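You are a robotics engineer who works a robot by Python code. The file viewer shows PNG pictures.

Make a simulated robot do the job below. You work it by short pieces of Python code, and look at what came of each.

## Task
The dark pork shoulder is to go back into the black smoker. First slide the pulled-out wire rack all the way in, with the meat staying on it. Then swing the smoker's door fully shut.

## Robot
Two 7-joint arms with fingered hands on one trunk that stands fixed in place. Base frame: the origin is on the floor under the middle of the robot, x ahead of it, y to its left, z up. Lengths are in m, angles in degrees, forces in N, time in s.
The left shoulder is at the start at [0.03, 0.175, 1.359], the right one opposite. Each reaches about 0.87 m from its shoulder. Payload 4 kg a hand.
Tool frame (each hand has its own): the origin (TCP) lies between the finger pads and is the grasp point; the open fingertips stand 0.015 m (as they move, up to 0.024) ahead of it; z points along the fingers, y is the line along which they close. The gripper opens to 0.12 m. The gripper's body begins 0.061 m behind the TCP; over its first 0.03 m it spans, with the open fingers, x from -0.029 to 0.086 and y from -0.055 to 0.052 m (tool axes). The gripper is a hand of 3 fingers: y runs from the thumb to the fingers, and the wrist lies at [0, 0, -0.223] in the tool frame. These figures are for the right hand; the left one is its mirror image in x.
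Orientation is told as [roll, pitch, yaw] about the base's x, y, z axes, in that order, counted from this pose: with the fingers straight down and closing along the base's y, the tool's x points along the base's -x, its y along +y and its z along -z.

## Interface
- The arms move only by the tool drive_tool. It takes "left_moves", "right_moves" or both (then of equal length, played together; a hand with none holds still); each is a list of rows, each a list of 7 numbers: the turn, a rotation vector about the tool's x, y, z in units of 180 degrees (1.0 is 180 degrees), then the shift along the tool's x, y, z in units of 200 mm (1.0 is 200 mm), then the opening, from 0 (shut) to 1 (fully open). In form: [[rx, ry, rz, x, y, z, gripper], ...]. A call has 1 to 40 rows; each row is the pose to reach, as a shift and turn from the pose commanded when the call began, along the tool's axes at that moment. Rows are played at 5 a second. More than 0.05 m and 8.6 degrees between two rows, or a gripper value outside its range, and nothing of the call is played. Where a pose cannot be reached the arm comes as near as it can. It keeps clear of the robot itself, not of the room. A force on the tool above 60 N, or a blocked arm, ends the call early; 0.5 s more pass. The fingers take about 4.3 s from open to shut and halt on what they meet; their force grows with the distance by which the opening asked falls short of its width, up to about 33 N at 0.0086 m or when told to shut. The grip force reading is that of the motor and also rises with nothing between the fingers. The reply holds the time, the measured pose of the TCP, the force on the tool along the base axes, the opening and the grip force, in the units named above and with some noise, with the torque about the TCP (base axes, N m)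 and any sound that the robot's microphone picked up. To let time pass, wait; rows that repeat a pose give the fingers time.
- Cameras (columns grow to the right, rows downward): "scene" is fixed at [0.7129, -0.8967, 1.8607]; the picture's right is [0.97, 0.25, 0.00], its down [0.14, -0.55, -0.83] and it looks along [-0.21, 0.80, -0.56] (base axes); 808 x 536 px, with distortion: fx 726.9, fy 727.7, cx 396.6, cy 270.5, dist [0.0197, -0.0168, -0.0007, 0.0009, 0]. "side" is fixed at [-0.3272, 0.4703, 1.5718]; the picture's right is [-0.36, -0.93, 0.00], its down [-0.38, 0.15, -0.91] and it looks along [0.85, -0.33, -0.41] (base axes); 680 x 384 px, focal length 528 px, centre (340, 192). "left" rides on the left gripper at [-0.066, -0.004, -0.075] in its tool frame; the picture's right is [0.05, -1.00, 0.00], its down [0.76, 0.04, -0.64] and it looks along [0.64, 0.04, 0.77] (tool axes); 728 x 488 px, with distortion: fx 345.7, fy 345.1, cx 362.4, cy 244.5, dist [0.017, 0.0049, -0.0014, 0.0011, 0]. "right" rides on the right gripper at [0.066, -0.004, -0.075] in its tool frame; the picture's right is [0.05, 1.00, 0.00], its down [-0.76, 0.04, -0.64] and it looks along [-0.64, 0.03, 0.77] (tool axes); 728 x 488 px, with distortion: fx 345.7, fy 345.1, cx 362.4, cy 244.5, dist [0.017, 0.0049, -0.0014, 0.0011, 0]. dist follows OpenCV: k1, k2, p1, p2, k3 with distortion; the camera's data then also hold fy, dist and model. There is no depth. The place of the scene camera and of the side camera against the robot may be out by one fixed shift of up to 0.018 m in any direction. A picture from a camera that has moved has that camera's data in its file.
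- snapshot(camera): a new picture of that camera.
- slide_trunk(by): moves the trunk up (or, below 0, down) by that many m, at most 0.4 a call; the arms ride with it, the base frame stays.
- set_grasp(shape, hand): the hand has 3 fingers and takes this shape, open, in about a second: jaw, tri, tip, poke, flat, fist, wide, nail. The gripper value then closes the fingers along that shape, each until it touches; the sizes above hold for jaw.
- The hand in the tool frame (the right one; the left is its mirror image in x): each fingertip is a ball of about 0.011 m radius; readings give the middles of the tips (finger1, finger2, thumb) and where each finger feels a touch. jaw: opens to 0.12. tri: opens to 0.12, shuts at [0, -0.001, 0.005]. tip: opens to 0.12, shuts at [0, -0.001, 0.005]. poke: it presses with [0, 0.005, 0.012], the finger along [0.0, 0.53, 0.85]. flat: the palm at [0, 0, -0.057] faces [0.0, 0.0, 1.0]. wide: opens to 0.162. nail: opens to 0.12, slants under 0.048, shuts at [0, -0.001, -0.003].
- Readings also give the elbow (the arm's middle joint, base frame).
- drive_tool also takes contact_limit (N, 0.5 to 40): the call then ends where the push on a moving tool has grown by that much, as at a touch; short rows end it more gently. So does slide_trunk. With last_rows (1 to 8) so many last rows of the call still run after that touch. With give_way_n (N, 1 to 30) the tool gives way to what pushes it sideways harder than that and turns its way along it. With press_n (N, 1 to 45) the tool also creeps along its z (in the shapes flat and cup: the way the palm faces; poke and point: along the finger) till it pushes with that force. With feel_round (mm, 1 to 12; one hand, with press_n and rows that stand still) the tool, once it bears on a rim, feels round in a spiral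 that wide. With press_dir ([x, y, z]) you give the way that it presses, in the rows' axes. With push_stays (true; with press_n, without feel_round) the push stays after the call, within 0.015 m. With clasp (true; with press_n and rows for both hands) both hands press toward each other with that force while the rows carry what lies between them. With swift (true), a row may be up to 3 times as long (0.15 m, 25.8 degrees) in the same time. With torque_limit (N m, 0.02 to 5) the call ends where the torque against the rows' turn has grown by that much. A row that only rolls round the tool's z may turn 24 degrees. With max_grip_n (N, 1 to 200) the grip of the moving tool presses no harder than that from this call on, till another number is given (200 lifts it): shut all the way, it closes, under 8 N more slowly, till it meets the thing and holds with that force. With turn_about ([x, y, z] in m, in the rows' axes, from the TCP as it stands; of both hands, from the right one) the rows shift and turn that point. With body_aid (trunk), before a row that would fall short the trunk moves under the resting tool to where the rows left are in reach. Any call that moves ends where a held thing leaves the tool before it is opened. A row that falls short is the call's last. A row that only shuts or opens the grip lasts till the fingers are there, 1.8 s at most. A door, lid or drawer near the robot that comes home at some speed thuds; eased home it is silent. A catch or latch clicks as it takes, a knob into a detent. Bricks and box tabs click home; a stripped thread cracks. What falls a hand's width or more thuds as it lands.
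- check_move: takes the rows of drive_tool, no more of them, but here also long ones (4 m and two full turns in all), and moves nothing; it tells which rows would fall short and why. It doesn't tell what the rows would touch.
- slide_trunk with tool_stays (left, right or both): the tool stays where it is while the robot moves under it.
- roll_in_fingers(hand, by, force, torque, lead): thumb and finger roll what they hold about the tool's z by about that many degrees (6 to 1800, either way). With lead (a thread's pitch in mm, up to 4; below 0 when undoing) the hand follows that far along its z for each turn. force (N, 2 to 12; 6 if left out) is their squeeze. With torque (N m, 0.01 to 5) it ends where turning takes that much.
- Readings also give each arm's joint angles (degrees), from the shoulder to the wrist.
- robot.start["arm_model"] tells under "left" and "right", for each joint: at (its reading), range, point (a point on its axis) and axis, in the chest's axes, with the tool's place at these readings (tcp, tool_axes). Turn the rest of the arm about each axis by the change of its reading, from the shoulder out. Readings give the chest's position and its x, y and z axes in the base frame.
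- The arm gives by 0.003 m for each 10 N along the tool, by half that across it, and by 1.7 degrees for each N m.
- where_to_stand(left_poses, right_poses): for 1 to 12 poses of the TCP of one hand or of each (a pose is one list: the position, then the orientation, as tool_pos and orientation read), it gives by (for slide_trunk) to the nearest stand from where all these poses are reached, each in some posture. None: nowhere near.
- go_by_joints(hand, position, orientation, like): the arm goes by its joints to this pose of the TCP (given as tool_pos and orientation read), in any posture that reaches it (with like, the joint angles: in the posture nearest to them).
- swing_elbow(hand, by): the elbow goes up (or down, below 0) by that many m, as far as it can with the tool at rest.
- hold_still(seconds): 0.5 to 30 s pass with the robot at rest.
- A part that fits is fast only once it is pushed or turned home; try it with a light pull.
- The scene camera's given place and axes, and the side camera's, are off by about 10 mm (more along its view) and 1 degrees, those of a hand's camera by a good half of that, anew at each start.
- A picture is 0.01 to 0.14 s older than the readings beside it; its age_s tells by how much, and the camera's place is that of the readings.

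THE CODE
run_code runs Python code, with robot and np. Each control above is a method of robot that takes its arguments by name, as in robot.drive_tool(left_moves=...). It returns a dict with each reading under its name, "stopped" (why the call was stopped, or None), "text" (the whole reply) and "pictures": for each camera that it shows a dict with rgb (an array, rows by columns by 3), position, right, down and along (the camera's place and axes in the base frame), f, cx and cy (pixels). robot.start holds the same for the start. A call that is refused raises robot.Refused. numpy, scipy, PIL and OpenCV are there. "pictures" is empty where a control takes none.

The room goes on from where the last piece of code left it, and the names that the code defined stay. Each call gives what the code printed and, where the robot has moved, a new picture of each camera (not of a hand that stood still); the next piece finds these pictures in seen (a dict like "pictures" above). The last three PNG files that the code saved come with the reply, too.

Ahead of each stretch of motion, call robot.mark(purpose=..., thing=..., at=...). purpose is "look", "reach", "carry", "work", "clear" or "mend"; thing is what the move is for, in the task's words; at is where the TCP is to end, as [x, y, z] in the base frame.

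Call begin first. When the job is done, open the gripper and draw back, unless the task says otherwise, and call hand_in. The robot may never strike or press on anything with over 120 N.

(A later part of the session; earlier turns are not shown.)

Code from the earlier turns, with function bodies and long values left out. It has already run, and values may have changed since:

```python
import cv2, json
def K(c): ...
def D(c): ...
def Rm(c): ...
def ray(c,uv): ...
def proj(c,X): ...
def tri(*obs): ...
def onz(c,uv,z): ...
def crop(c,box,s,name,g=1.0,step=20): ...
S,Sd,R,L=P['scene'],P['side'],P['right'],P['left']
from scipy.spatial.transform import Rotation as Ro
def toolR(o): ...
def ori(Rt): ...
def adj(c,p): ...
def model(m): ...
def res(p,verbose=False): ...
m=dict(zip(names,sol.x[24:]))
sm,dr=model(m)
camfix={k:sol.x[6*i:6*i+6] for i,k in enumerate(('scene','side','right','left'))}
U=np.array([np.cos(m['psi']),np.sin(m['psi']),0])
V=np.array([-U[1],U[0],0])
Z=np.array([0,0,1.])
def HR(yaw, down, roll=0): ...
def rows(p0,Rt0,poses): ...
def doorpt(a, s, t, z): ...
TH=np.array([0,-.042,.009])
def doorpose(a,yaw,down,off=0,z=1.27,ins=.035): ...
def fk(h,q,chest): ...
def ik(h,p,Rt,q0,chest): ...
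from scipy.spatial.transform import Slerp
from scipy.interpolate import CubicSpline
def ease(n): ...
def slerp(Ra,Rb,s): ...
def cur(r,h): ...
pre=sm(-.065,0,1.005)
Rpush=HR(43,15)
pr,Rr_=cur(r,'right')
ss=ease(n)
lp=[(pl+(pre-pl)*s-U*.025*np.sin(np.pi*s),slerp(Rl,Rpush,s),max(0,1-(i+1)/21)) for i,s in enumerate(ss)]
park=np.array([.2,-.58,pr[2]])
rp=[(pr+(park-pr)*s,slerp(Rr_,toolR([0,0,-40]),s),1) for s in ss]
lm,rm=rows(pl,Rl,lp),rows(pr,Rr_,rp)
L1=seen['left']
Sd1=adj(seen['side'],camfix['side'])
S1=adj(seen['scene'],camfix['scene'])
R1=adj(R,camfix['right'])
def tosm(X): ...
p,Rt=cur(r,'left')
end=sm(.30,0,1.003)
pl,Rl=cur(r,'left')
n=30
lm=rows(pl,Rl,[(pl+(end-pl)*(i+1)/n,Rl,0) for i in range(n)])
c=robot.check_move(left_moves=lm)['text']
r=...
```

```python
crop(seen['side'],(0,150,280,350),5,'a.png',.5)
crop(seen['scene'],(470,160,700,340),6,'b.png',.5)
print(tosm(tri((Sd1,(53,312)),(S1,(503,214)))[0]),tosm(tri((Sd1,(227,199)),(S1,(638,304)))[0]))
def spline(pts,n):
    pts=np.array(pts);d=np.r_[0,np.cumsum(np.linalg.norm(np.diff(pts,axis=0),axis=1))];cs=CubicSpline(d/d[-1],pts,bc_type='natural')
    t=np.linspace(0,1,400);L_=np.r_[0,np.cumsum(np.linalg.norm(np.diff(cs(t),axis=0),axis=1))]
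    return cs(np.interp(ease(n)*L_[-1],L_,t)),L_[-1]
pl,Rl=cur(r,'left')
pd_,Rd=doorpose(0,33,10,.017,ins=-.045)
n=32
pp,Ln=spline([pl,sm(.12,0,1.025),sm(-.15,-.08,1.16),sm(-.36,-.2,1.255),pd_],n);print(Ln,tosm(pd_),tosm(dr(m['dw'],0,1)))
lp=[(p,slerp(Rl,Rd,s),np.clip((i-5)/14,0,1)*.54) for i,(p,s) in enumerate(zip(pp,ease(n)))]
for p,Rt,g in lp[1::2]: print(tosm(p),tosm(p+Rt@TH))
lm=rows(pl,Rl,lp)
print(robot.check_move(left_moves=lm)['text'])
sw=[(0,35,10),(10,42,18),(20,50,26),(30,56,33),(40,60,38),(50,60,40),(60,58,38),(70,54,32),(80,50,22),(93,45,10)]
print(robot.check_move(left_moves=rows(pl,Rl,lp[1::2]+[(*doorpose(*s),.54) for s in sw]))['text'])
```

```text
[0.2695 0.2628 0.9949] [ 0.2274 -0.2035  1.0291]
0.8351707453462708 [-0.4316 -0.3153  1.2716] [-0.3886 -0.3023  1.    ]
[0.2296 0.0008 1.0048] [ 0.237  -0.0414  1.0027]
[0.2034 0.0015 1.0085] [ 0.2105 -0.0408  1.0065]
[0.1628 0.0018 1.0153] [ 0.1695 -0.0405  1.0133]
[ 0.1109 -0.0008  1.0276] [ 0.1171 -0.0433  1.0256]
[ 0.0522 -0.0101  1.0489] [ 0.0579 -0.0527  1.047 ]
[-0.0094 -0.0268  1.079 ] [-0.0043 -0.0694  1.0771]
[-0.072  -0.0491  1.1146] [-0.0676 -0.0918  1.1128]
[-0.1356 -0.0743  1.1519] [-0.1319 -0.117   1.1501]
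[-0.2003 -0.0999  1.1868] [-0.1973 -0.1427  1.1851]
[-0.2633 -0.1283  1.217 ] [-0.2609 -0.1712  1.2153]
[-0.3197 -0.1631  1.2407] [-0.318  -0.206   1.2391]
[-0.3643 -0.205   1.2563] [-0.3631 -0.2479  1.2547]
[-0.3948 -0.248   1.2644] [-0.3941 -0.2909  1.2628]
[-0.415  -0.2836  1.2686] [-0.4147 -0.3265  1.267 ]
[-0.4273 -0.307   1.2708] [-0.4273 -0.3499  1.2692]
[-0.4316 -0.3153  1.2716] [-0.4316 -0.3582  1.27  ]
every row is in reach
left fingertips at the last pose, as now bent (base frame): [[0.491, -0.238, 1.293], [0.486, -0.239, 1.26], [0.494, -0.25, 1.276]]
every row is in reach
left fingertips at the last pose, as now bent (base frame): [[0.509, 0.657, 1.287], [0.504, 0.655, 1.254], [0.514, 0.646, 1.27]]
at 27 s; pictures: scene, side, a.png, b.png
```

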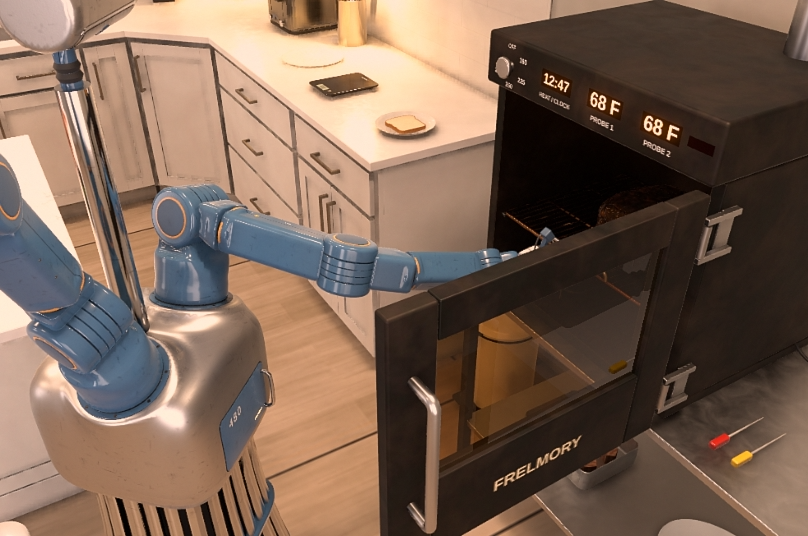

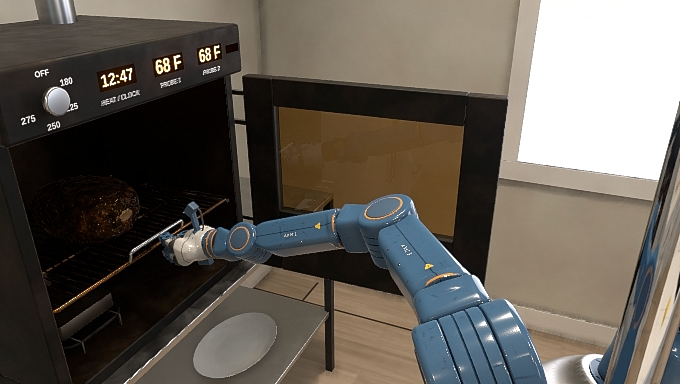

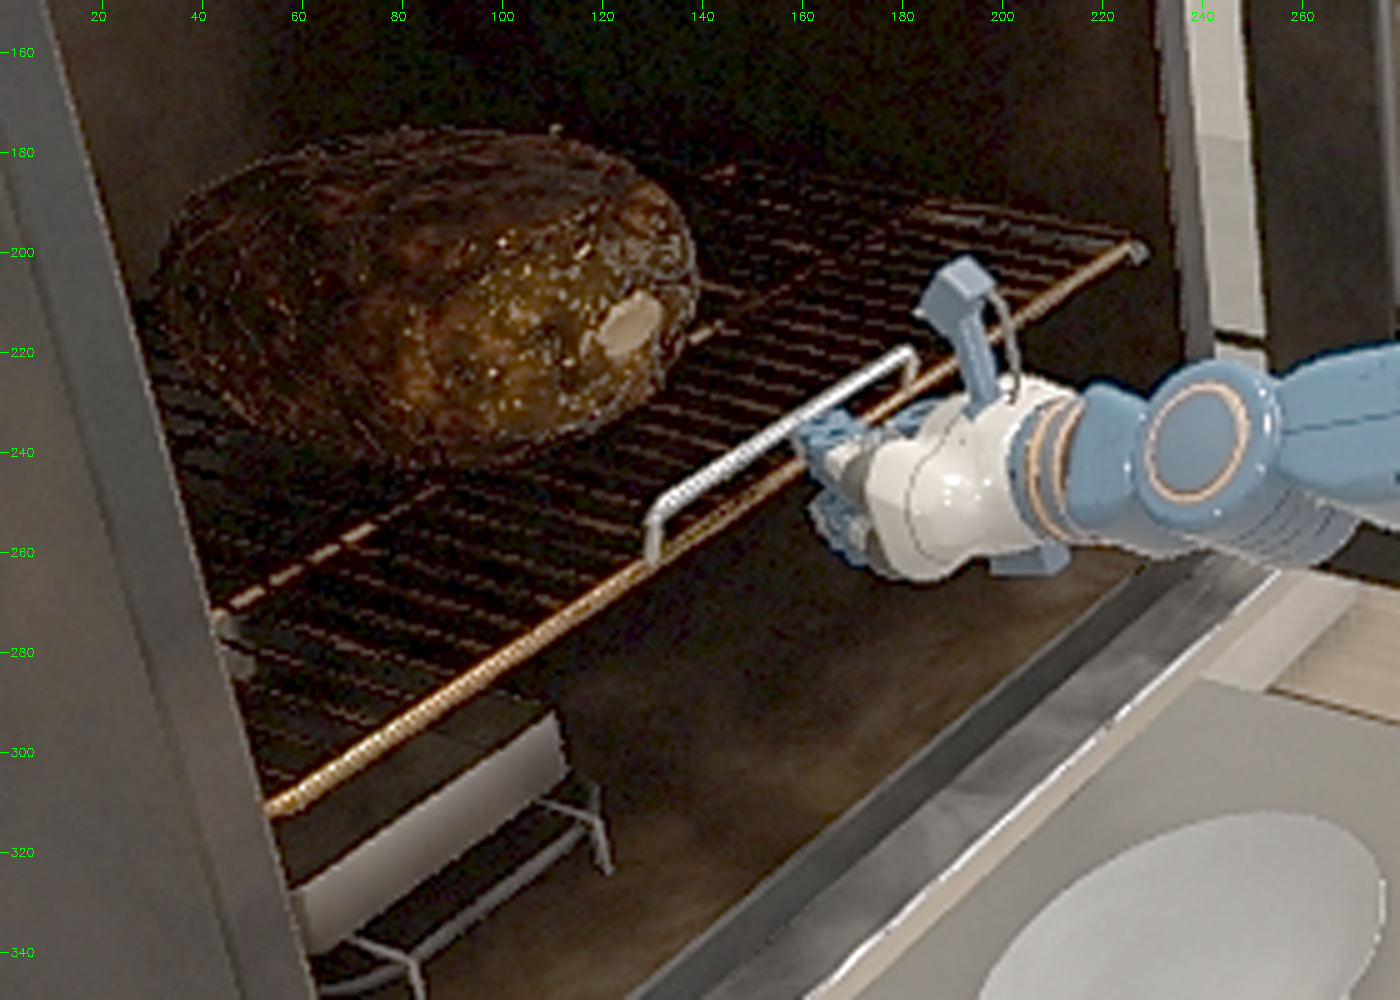

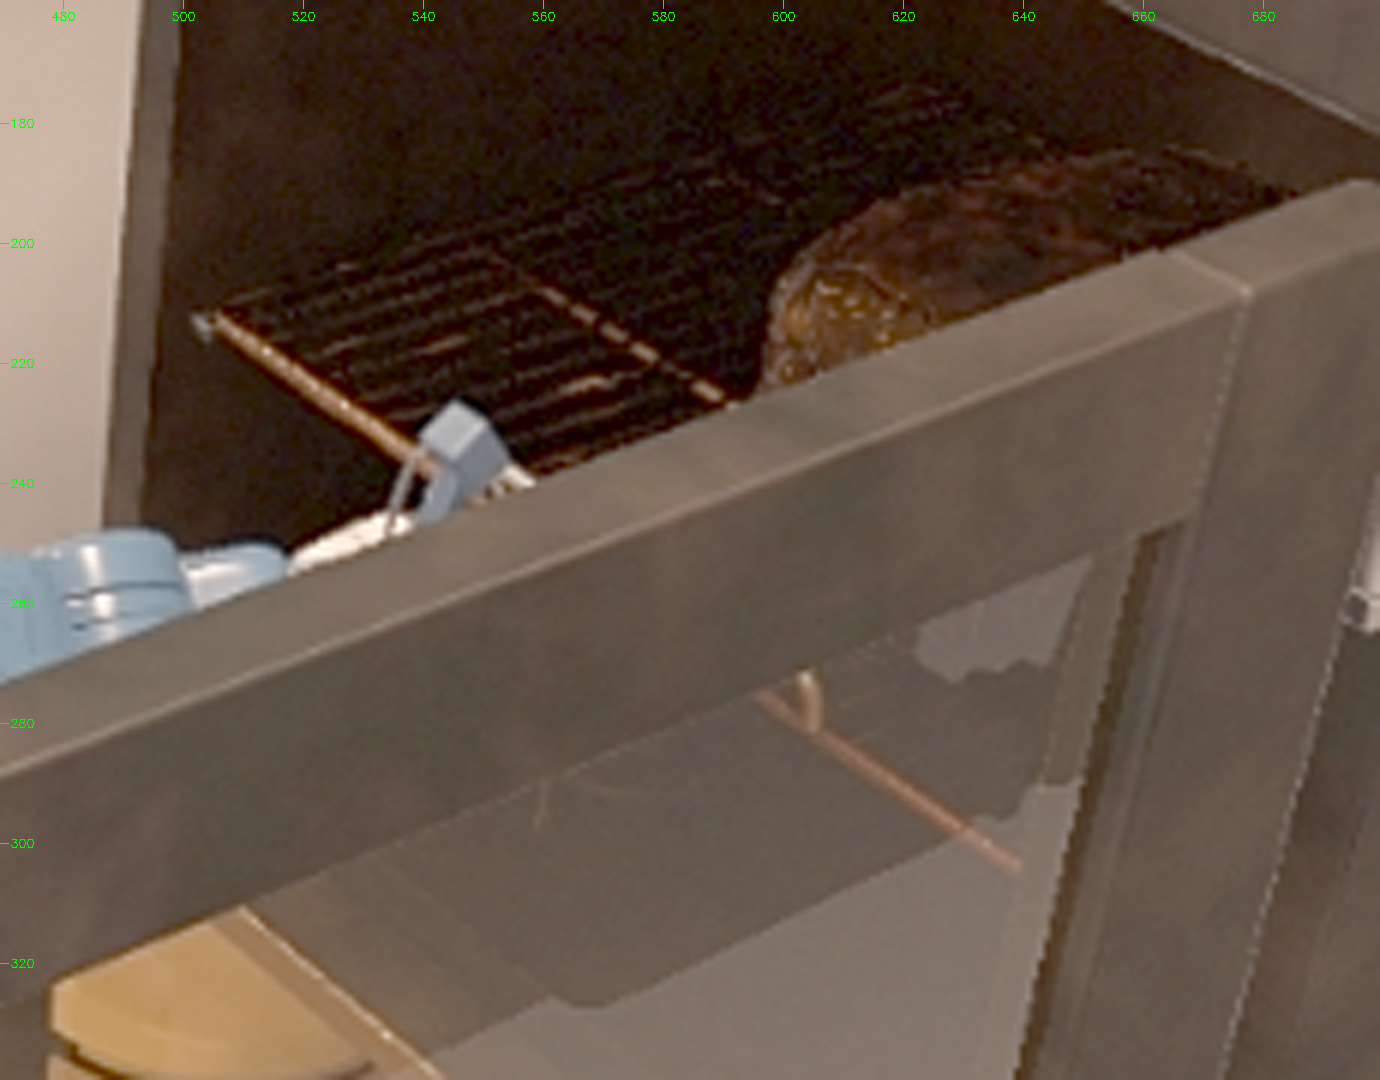

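```python
pp,Ln=spline([pl,sm(.12,0,1.025),sm(-.17,-.06,1.16),sm(-.40,-.19,1.255),pd_],n)
lp=[(p,slerp(Rl,Rd,s),np.clip((i-5)/14,0,1)*.54) for i,(p,s) in enumerate(zip(pp,ease(n)))]
corner=dr(m['dw'],0,0)[:2]
clr=min(np.linalg.norm((p+Rt@TH)[:2]-corner) for p,Rt,g in lp);print(Ln,clr)
lm=rows(pl,Rl,lp)
c=robot.check_move(left_moves=lm)['text'];print(c)
if c.startswith('every row') and clr>.033:
    robot.mark(purpose='reach',thing="smoker's door",at=pd_.tolist())
    r=robot.drive_tool(left_moves=lm);print(r['text']);print(tosm(r['left_tool_pos']),pd_)
```

```text
0.8666372344885747 0.033698992028954385
every row is in reach
left fingertips at the last pose, as now bent (base frame): [[0.491, -0.238, 1.293], [0.486, -0.239, 1.26], [0.494, -0.25, 1.276]]
time: 38.2
left_tool_pos: [0.4884, -0.2444, 1.2772]
left_orientation: [-1.0, -79.3, 33.9]
left_ft_force: [-0.1, -0.3, 0.2]
left_ft_torque: [0.01, -0.01, 0.02]
left_grip_width: 0.0639
left_gripper_force: 0.0
left_shape: jaw
left_fingertips: [[-0.0154, 0.0408, 0.0052], [0.0154, 0.0416, 0.0056], [0.0004, -0.0448, 0.0027]]
left_joint angles: [-71.8, 75.1, -22.9, 44.4, 113.7, -89.0, 9.6]
left_elbow: [0.1459, -0.0969, 1.3349]
right_tool_pos: [0.1987, -0.5774, 1.1329]
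right_orientation: [0.1, 0.1, -40.0]
right_ft_force: [-0.3, 0.6, -0.4]
right_ft_torque: [0.0, 0.0, 0.0]
right_grip_width: 0.1199
right_gripper_force: 0.1
right_shape: jaw
right_fingertips: [[0.015, 0.0699, 0.0056], [-0.015, 0.0699, 0.0046], [0.0002, -0.0716, 0.0033]]
right_joint angles: [15.2, 4.1, -49.8, 98.5, -6.1, 61.0, -112.1]
right_elbow: [0.0682, -0.328, 1.4724]
left joints allow a turn about the tool's z of: [180.0, -170.0]
trunk travel left (down, up): [-0.239, 0.301]
chest position: [0.0008, 0.0004, 1.1779]
chest axes: [[1.0, 0.0, -0.0003], [0.0, 1.0, 0.0001], [0.0003, -0.0001, 1.0]]
[-0.425  -0.3173  1.2772] [ 0.4823 -0.2477  1.2716]
at 38 s; pictures: scene, left, side
```

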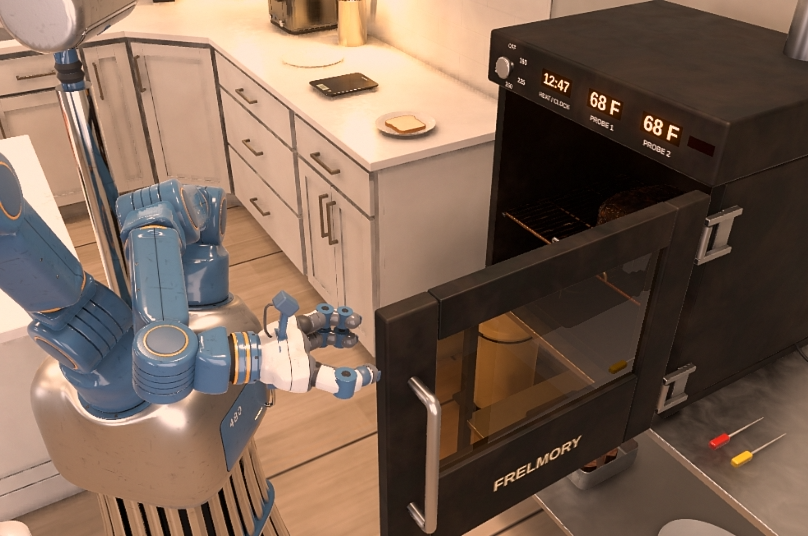

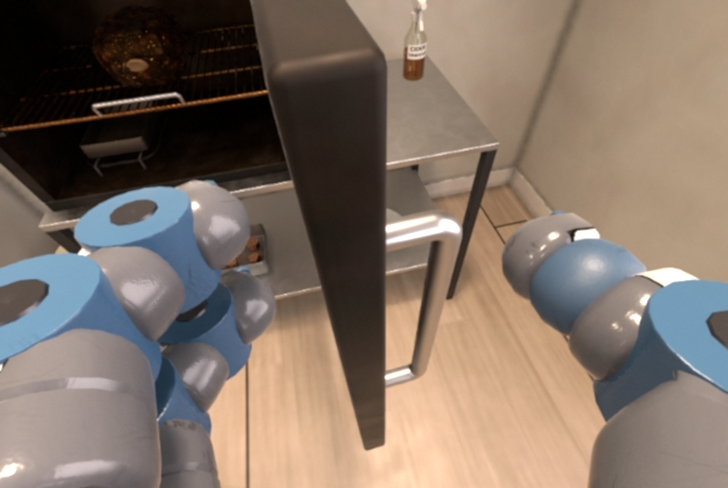

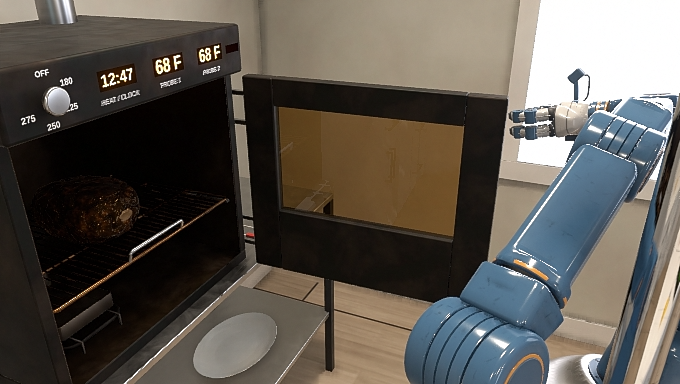

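```python
L2=seen['left']
print(proj(L2,[dr(m['dw'],0,m['dzt']),dr(m['dw'],m['dt'],m['dzt']),dr(m['dw'],0,m['dzb']),dr(m['dw'],m['dt'],m['dzb']),dr(m['hs'],m['dt']+m['ho'],m['hzt'])]))
print(tri((L2,(386,56)),(S1,(386,320))),dr(m['dw'],m['dt'],m['dzt']))
print(tri((L2,(266,66)),(S1,(374,310)),(Sd1,(507,99))),dr(m['dw'],0,m['dzt']))
TH=np.array([0,-.0448,.0027])
from scipy.interpolate import PchipInterpolator as PI
swa=np.array([(0,35,10),(10,41,17),(20,48,24),(30,54,30),(40,58,35),(50,59,37),(60,58,35),(70,54,29),(80,50,20),(88,48,15),(95,48,15)],float)
fy,fd=PI(swa[:,0],swa[:,1]),PI(swa[:,0],swa[:,2])
def swing(a,off=0): return (*doorpose(a,float(fy(a)),float(fd(a)),off),.54)
pl,Rl=cur(r,'left')
p1,R1_,_=swing(0,.008)
ap=[(pl+(p1-pl)*s,slerp(Rl,R1_,s),.54) for s in ease(7)]
vel=np.minimum(np.minimum((np.arange(40)+.7)/6,1),(40-np.arange(40)+.5)/12);aa=np.cumsum(vel)/vel.sum()*87-1
sp=[swing(max(a,0),.008*max(0,-a)) for a in aa]
print(aa.round(1))
print(robot.check_move(left_moves=rows(pl,Rl,ap[-1:]+sp[1:]))['text'])
```

```text
[[275.6156  67.1868]
 [371.8631  51.3999]
 [364.3331 441.1925]
 [382.4641 435.6547]
 [441.82   209.6657]]
(array([ 0.5236, -0.2289,  1.3158]), [0.0018753430983918617, 0.0018753430983918782]) [ 0.5228 -0.2261  1.3151]
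(array([ 0.5022, -0.207 ,  1.3146]), [0.0012280338871492966, 0.001036583993055682, 0.0002926060324597994]) [ 0.5036 -0.2082  1.3151]
[-0.7  0.1  1.3  3.   5.1  7.7 10.4 13.1 15.8 18.5 21.2 23.9 26.6 29.3
 32.  34.7 37.4 40.1 42.8 45.5 48.2 50.9 53.6 56.4 59.1 61.8 64.5 67.2
 69.9 72.5 74.8 77.  78.9 80.6 82.1 83.3 84.3 85.1 85.7 86. ]
every row is in reach
left fingertips at the last pose, as now bent (base frame): [[0.427, 0.634, 1.286], [0.422, 0.628, 1.257], [0.487, 0.572, 1.272]]
at 38 s; pictures: scene, side
```

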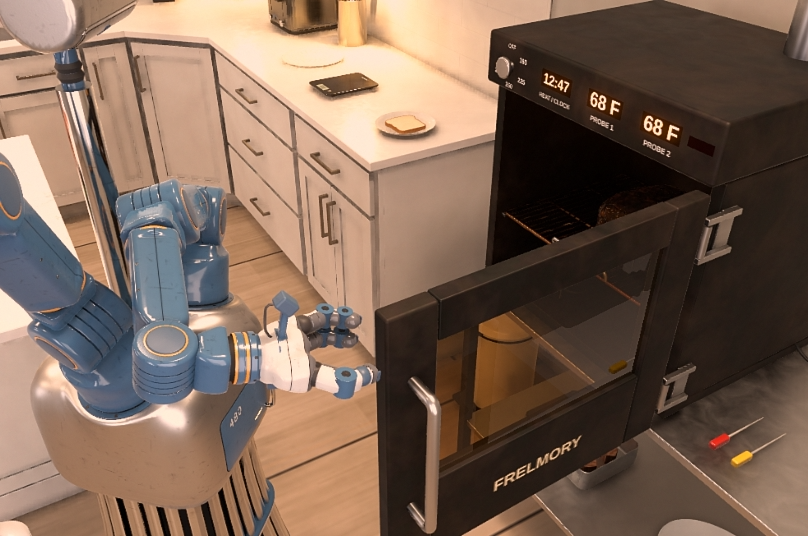

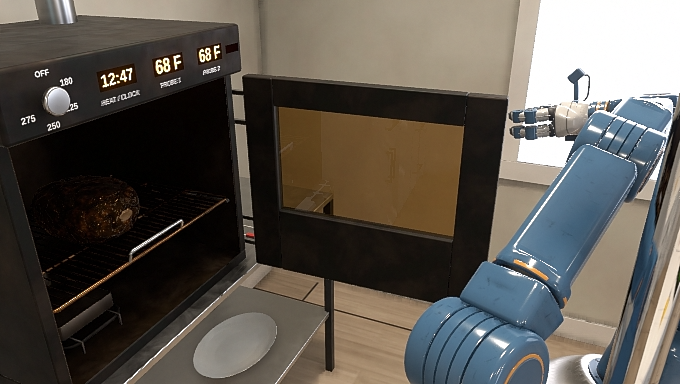

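```python
p1,R1_,_=swing(0,.012)
ap=[(pl+(p1-pl)*s,slerp(Rl,R1_,s),.54) for s in ease(7)]
sp=[swing(max(a,0),.002+.010*max(0,-a)) for a in aa]
robot.mark(purpose='reach',thing="smoker's door",at=p1.tolist())
r=robot.drive_tool(left_moves=rows(pl,Rl,ap));print(r['stopped'],r['left_tool_pos'],p1,r['left_ft_force'],r.get('left_touch'))
if r['stopped'] is None and np.linalg.norm(r['left_ft_force'])<5:
    pl,Rl=cur(r,'left')
    robot.mark(purpose='work',thing="smoker's door",at=swing(92)[0].tolist())
    r=robot.drive_tool(left_moves=rows(pl,Rl,sp));print(r['text']);print(sp[-1][0])
```

```text
None [0.5339, -0.1803, 1.271] [ 0.5356 -0.181   1.2705] [0.4, 0.6, -0.4] None
time: 48.6
left_tool_pos: [0.4524, 0.5959, 1.2715]
left_orientation: [0.2, -74.7, 47.9]
left_ft_force: [-0.6, -0.4, -0.4]
left_ft_torque: [-0.01, 0.03, -0.01]
left_grip_width: 0.064
left_gripper_force: 0.0
left_shape: jaw
left_fingertips: [[-0.0154, 0.0408, 0.0052], [0.0154, 0.0416, 0.0056], [0.0004, -0.0448, 0.0027]]
left_touch: [-, -, [-0.0066, -0.0479, 0.0165]]
left_joint angles: [-74.0, -43.4, -75.8, 113.3, 43.5, -60.4, -4.5]
left_elbow: [0.0031, 0.4696, 1.3335]
right_tool_pos: [0.1986, -0.5773, 1.1329]
right_orientation: [0.1, 0.1, -40.0]
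right_ft_force: [-0.9, -0.2, 0.5]
right_ft_torque: [0.0, -0.02, -0.01]
right_grip_width: 0.1199
right_gripper_force: 0.0
right_shape: jaw
right_fingertips: [[0.015, 0.0699, 0.0056], [-0.015, 0.0699, 0.0046], [0.0002, -0.0716, 0.0033]]
right_joint angles: [15.2, 4.1, -49.8, 98.4, -6.2, 61.0, -112.1]
right_elbow: [0.0667, -0.3229, 1.4748]
left joints allow a turn about the tool's z of: [210.0, -210.0]
trunk travel left (down, up): [-0.239, 0.301]
chest position: [0.0001, 0.0003, 1.1766]
chest axes: [[1.0, 0.0, -0.0001], [0.0, 1.0, 0.0001], [0.0001, -0.0001, 1.0]]
[0.452  0.5972 1.2707]
at 49 s; pictures: scene, left, side
```

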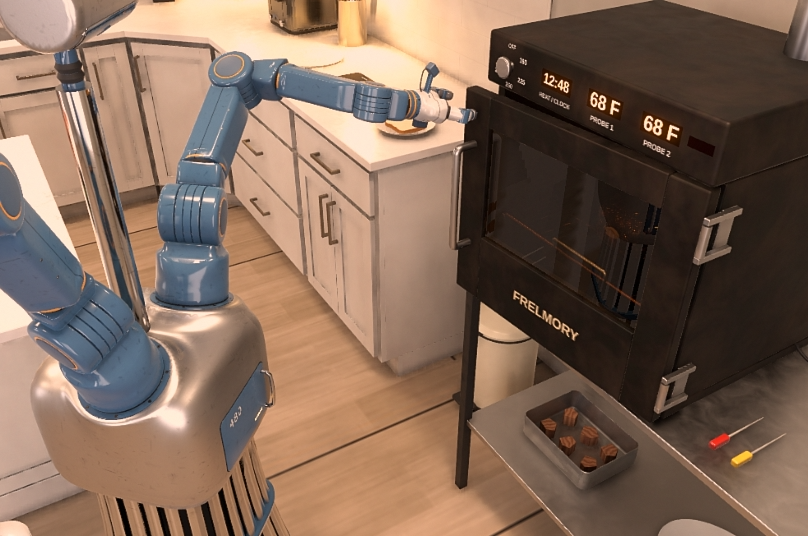

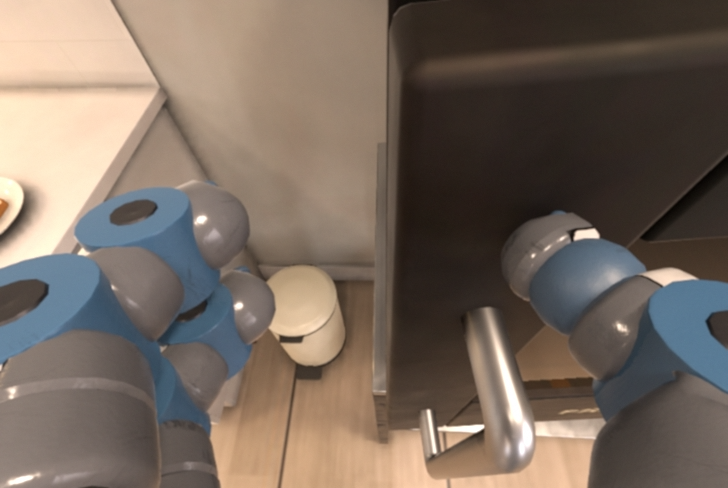

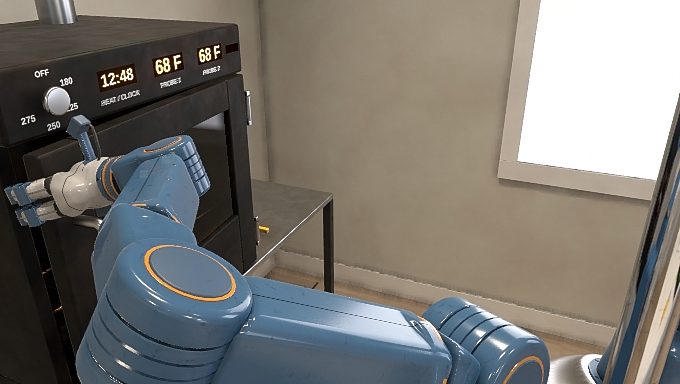

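```python
pl,Rl=cur(r,'left')
al=np.r_[np.arange(86.5,90.1,.5),np.arange(90.25,94.1,.25)]
robot.mark(purpose='work',thing="smoker's door",at=swing(92)[0].tolist())
r=robot.drive_tool(left_moves=rows(pl,Rl,[swing(a,.002) for a in al]),contact_limit=15);print(r['text'])
p,Rt=cur(r,'left');print('thumb',tosm(p+Rt@np.array(r['left_fingertips'][2])))
```

```text
time: 52.5
left_tool_pos: [0.4865, 0.6371, 1.2697]
left_orientation: [0.7, -75.0, 46.3]
left_ft_force: [-4.5, -4.1, -1.1]
left_ft_torque: [0.04, 0.03, -0.29]
left_grip_width: 0.0639
left_gripper_force: 0.0
left_shape: jaw
left_fingertips: [[-0.0154, 0.0408, 0.0052], [0.0154, 0.0416, 0.0056], [0.0004, -0.0448, 0.0027]]
left_touch: [-, -, [-0.0071, -0.049, 0.0177]]
left_joint angles: [-81.8, -45.5, -82.9, 101.4, 42.8, -53.8, -10.0]
left_elbow: [0.0331, 0.4796, 1.3184]
right_tool_pos: [0.197, -0.5799, 1.1323]
right_orientation: [0.1, 0.1, -40.0]
right_ft_force: [-0.2, -0.3, -0.1]
right_ft_torque: [0.0, 0.0, 0.0]
right_grip_width: 0.1199
right_gripper_force: 0.0
right_shape: jaw
right_fingertips: [[0.015, 0.0699, 0.0056], [-0.015, 0.0699, 0.0046], [0.0002, -0.0716, 0.0033]]
right_joint angles: [15.2, 4.2, -49.8, 98.5, -6.0, 60.9, -112.2]
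right_elbow: [0.0696, -0.3268, 1.474]
left joints allow a turn about the tool's z of: [210.0, -220.0]
trunk travel left (down, up): [-0.24, 0.3]
chest position: [-0.0005, -0.0005, 1.1776]
chest axes: [[1.0, 0.0, 0.0005], [0.0, 1.0, 0.0007], [-0.0005, -0.0007, 1.0]]
heard: click
stopped in row 17 (left hand): the force on the tool changed by as much as was asked; the commanded pose now lies on the row's line, as far along as the tool got
thumb [0.2004 0.2634 1.2685]
at 53 s; pictures: scene, left, side
```

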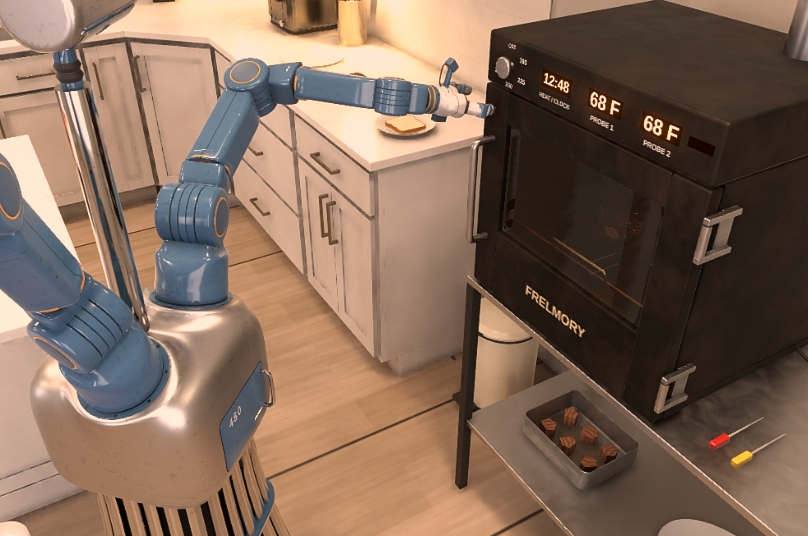

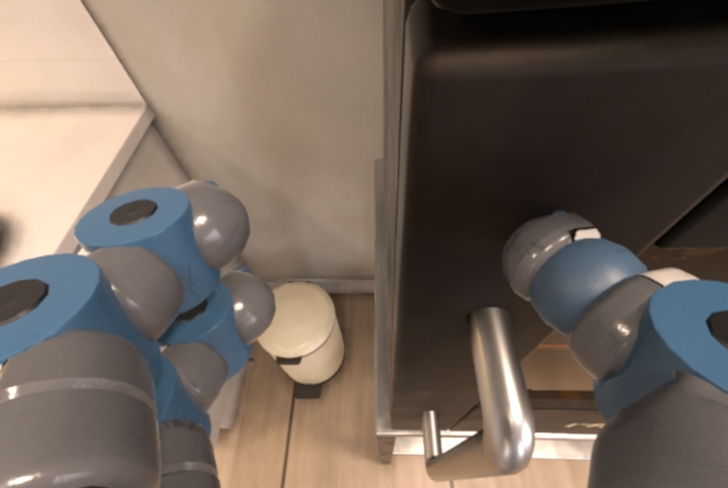

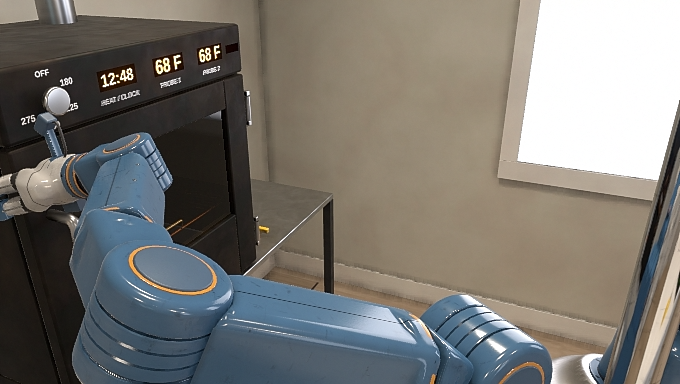

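```python
print('contact',tosm(p+Rt@np.array([-.0071,-.049,.0177])))
crop(seen['scene'],(450,20,760,440),3,'a.png',.5)
crop(seen['side'],(0,40,280,300),4,'b.png',.5)
crop(seen['left'],(340,0,728,250),3,'c.png',.45)
```

```text
contact [0.217  0.2598 1.2718]
at 53 s; pictures: a.png, b.png, c.png
```

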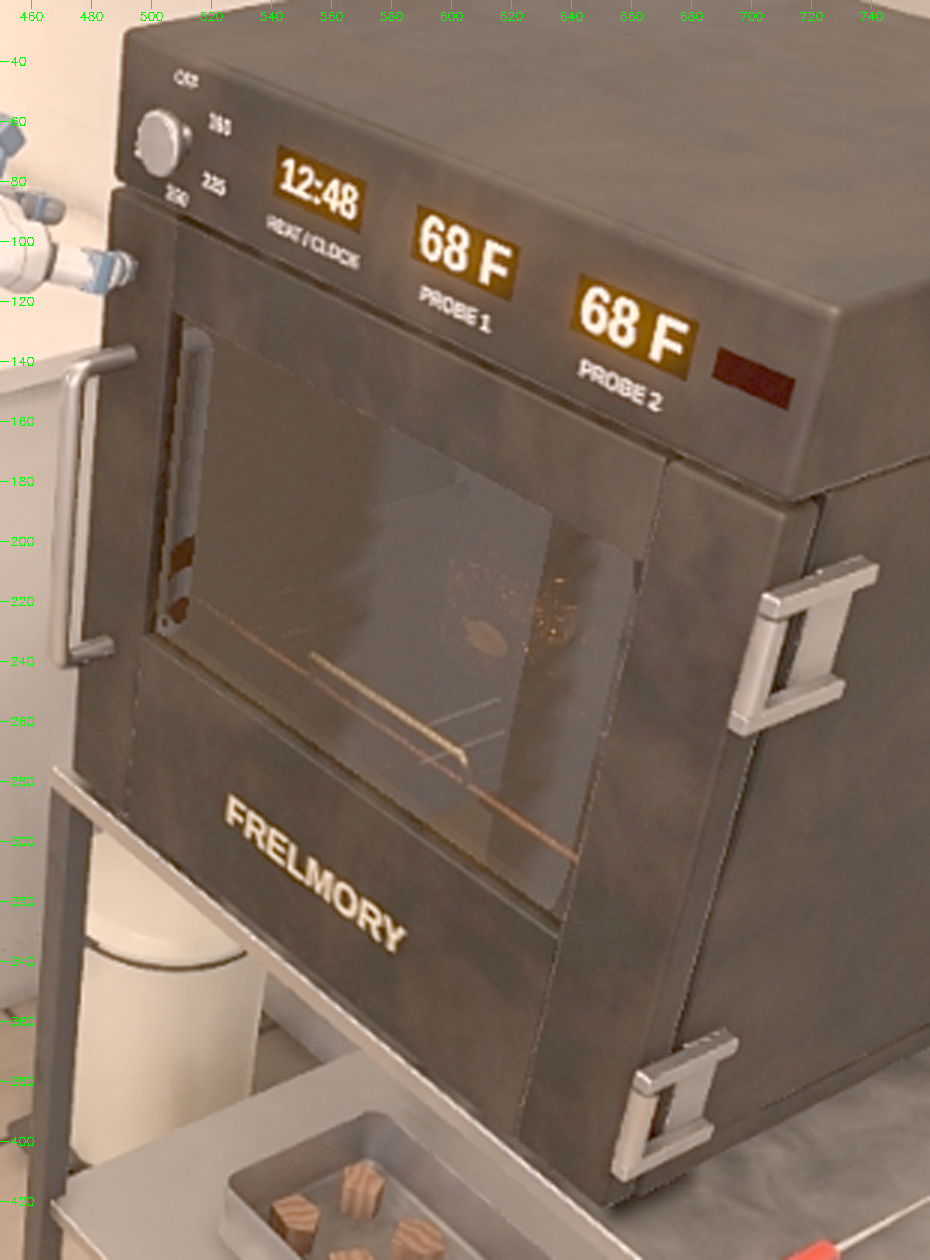

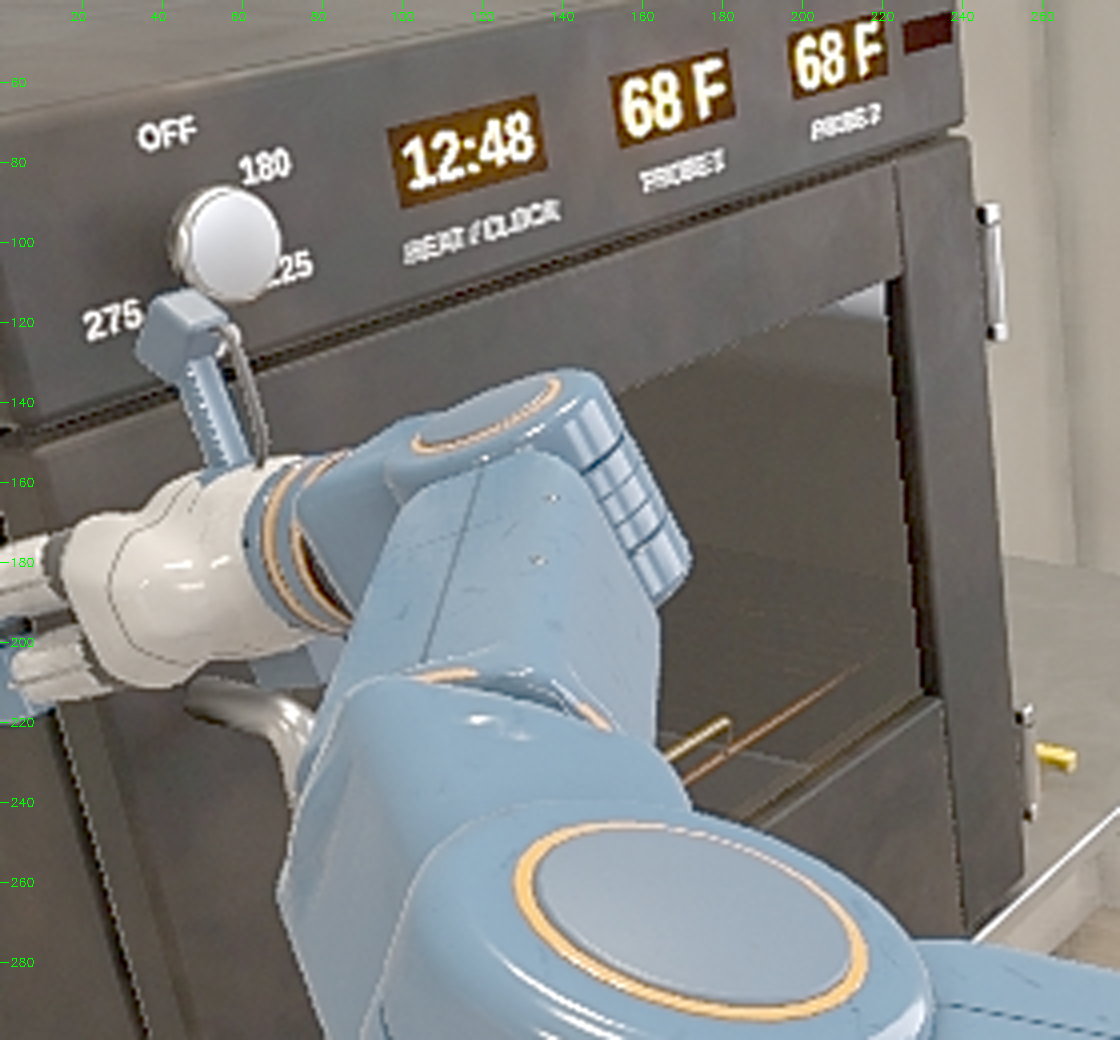

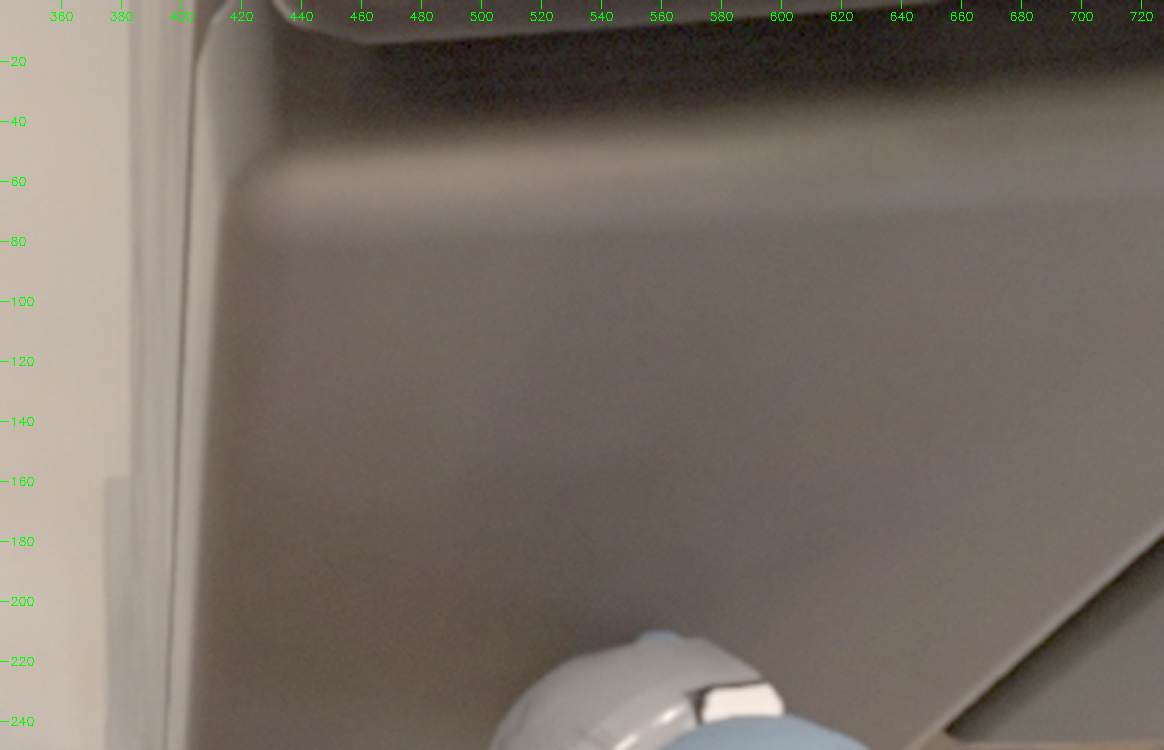

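```python
before=seen['scene']['rgb'].copy()
pl,Rl=cur(r,'left');pe=pl-U*.17+V*.02+Z*.015
lm=rows(pl,Rl,[(pl+(pe-pl)*s,slerp(Rl,HR(47,28),s),.54+.46*np.clip((i-1)/10,0,1)) for i,s in enumerate(ease(12))])
c=robot.check_move(left_moves=lm)['text'];print(c)
if c.startswith('every row'):
    robot.mark(purpose='clear',thing="smoker's door",at=pe.tolist())
    r=robot.drive_tool(left_moves=lm);print(r['text'])
    s2=robot.snapshot(camera='scene')['pictures']['scene']
    g=lambda a:cv2.cvtColor(a[135:345,460:600],cv2.COLOR_RGB2GRAY).astype(np.float32)
    print('door shift px',cv2.phaseCorrelate(g(before),g(s2['rgb'])))
    crop(s2,(400,20,808,480),3,'a.png',.5)
```

```text
every row is in reach
left fingertips at the last pose, as now bent (base frame): [[0.331, 0.568, 1.297], [0.322, 0.557, 1.27], [0.389, 0.504, 1.285]]
time: 55.3
left_tool_pos: [0.3548, 0.5328, 1.2858]
left_orientation: [-0.4, -62.3, 48.4]
left_ft_force: [0.0, -0.2, 0.0]
left_ft_torque: [0.02, 0.01, 0.01]
left_grip_width: 0.1197
left_gripper_force: 0.0
left_shape: jaw
left_fingertips: [[-0.0143, 0.0705, 0.0051], [0.0156, 0.0714, 0.0051], [-0.0006, -0.0715, 0.0026]]
left_joint angles: [-51.8, -43.8, -48.4, 126.1, 70.6, -67.1, -15.1]
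left_elbow: [-0.0843, 0.4369, 1.3539]
right_tool_pos: [0.1982, -0.5785, 1.1326]
right_orientation: [0.1, 0.1, -40.0]
right_ft_force: [0.1, 0.5, 0.0]
right_ft_torque: [-0.03, 0.02, 0.0]
right_grip_width: 0.1199
right_gripper_force: 0.1
right_shape: jaw
right_fingertips: [[0.015, 0.0699, 0.0056], [-0.015, 0.0699, 0.0046], [0.0002, -0.0716, 0.0033]]
right_joint angles: [15.2, 4.1, -49.8, 98.5, -6.1, 60.9, -112.2]
right_elbow: [0.0696, -0.3268, 1.474]
left joints allow a turn about the tool's z of: [160.0, -210.0]
trunk travel left (down, up): [-0.24, 0.3]
chest position: [0.0003, 0.0003, 1.1775]
chest axes: [[1.0, 0.0, -0.0001], [0.0, 1.0, 0.0001], [0.0001, -0.0001, 1.0]]
door shift px ((-0.01165862242487492, -0.009249604880309903), 0.9866535206145219)
at 55 s; pictures: scene, left, side, a.png
```

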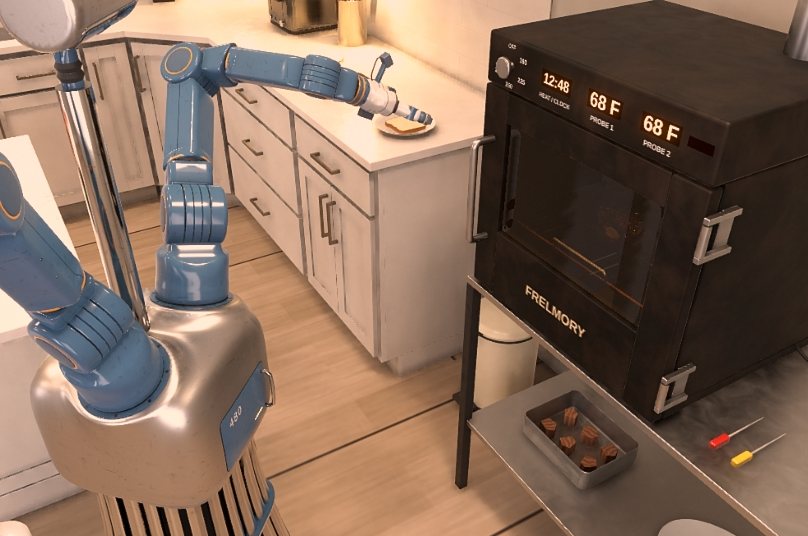

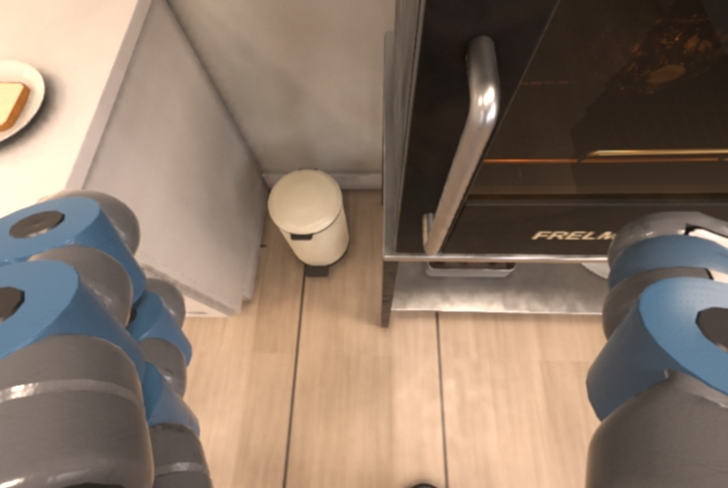

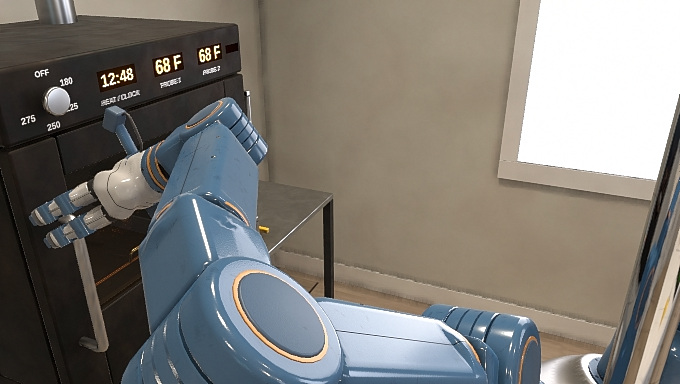

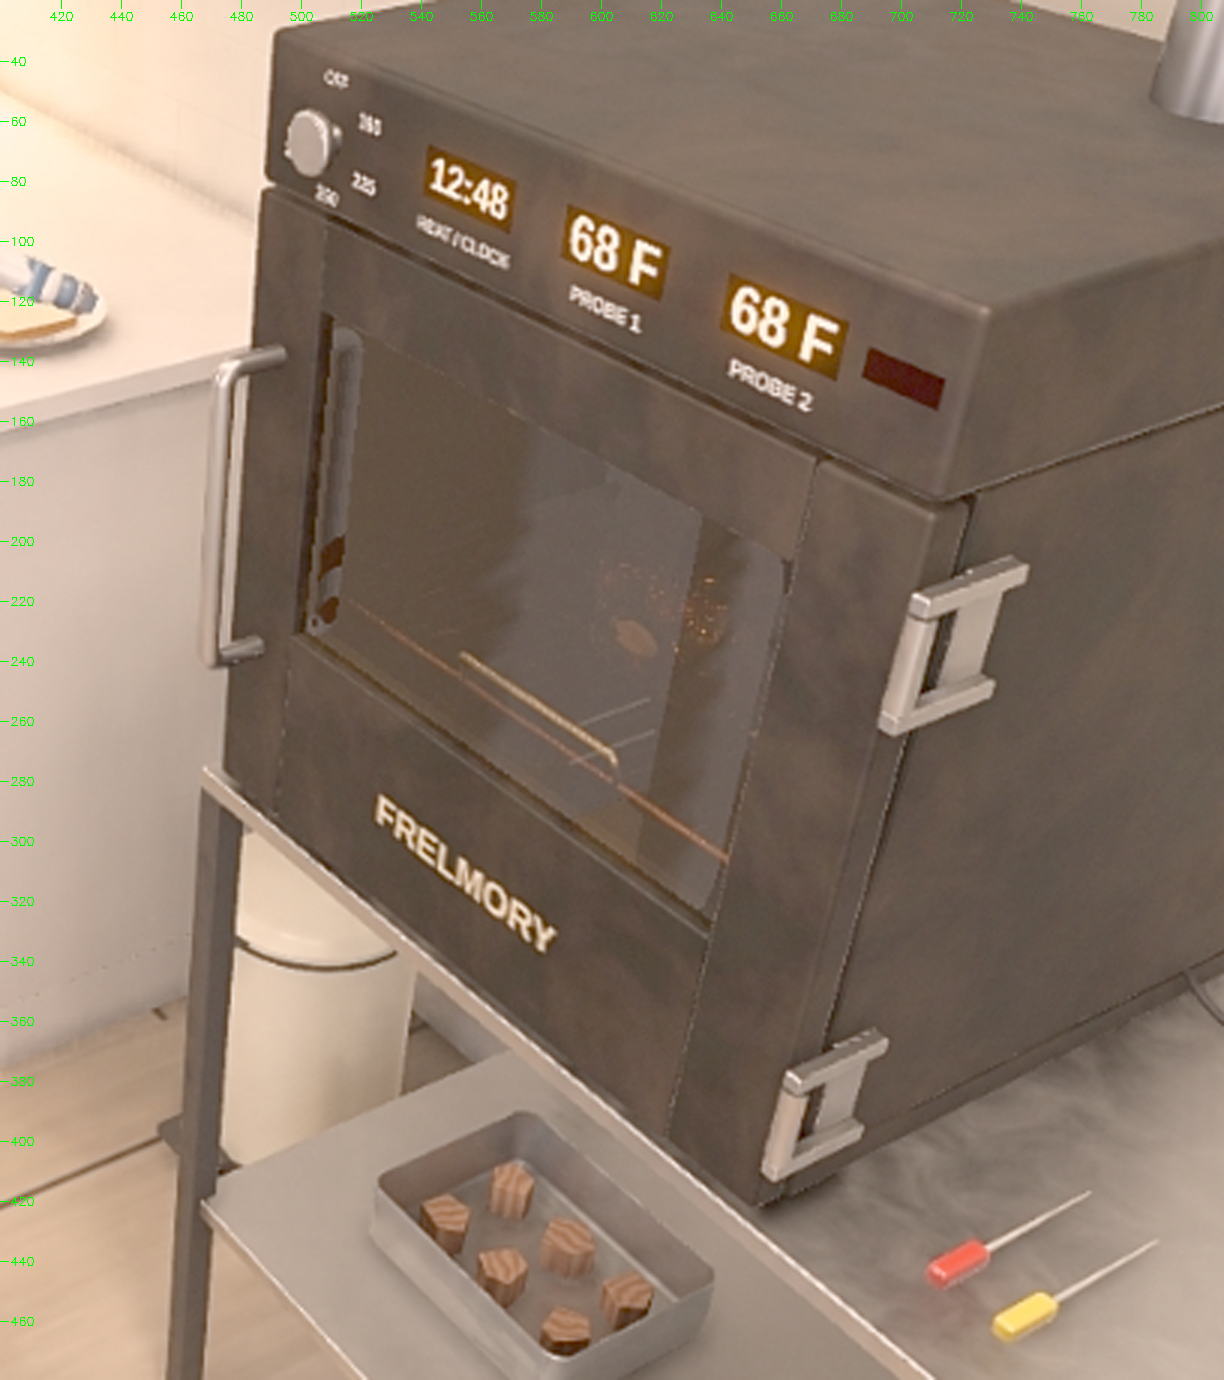

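Request:
hand_in()

```text
Handed in.
```

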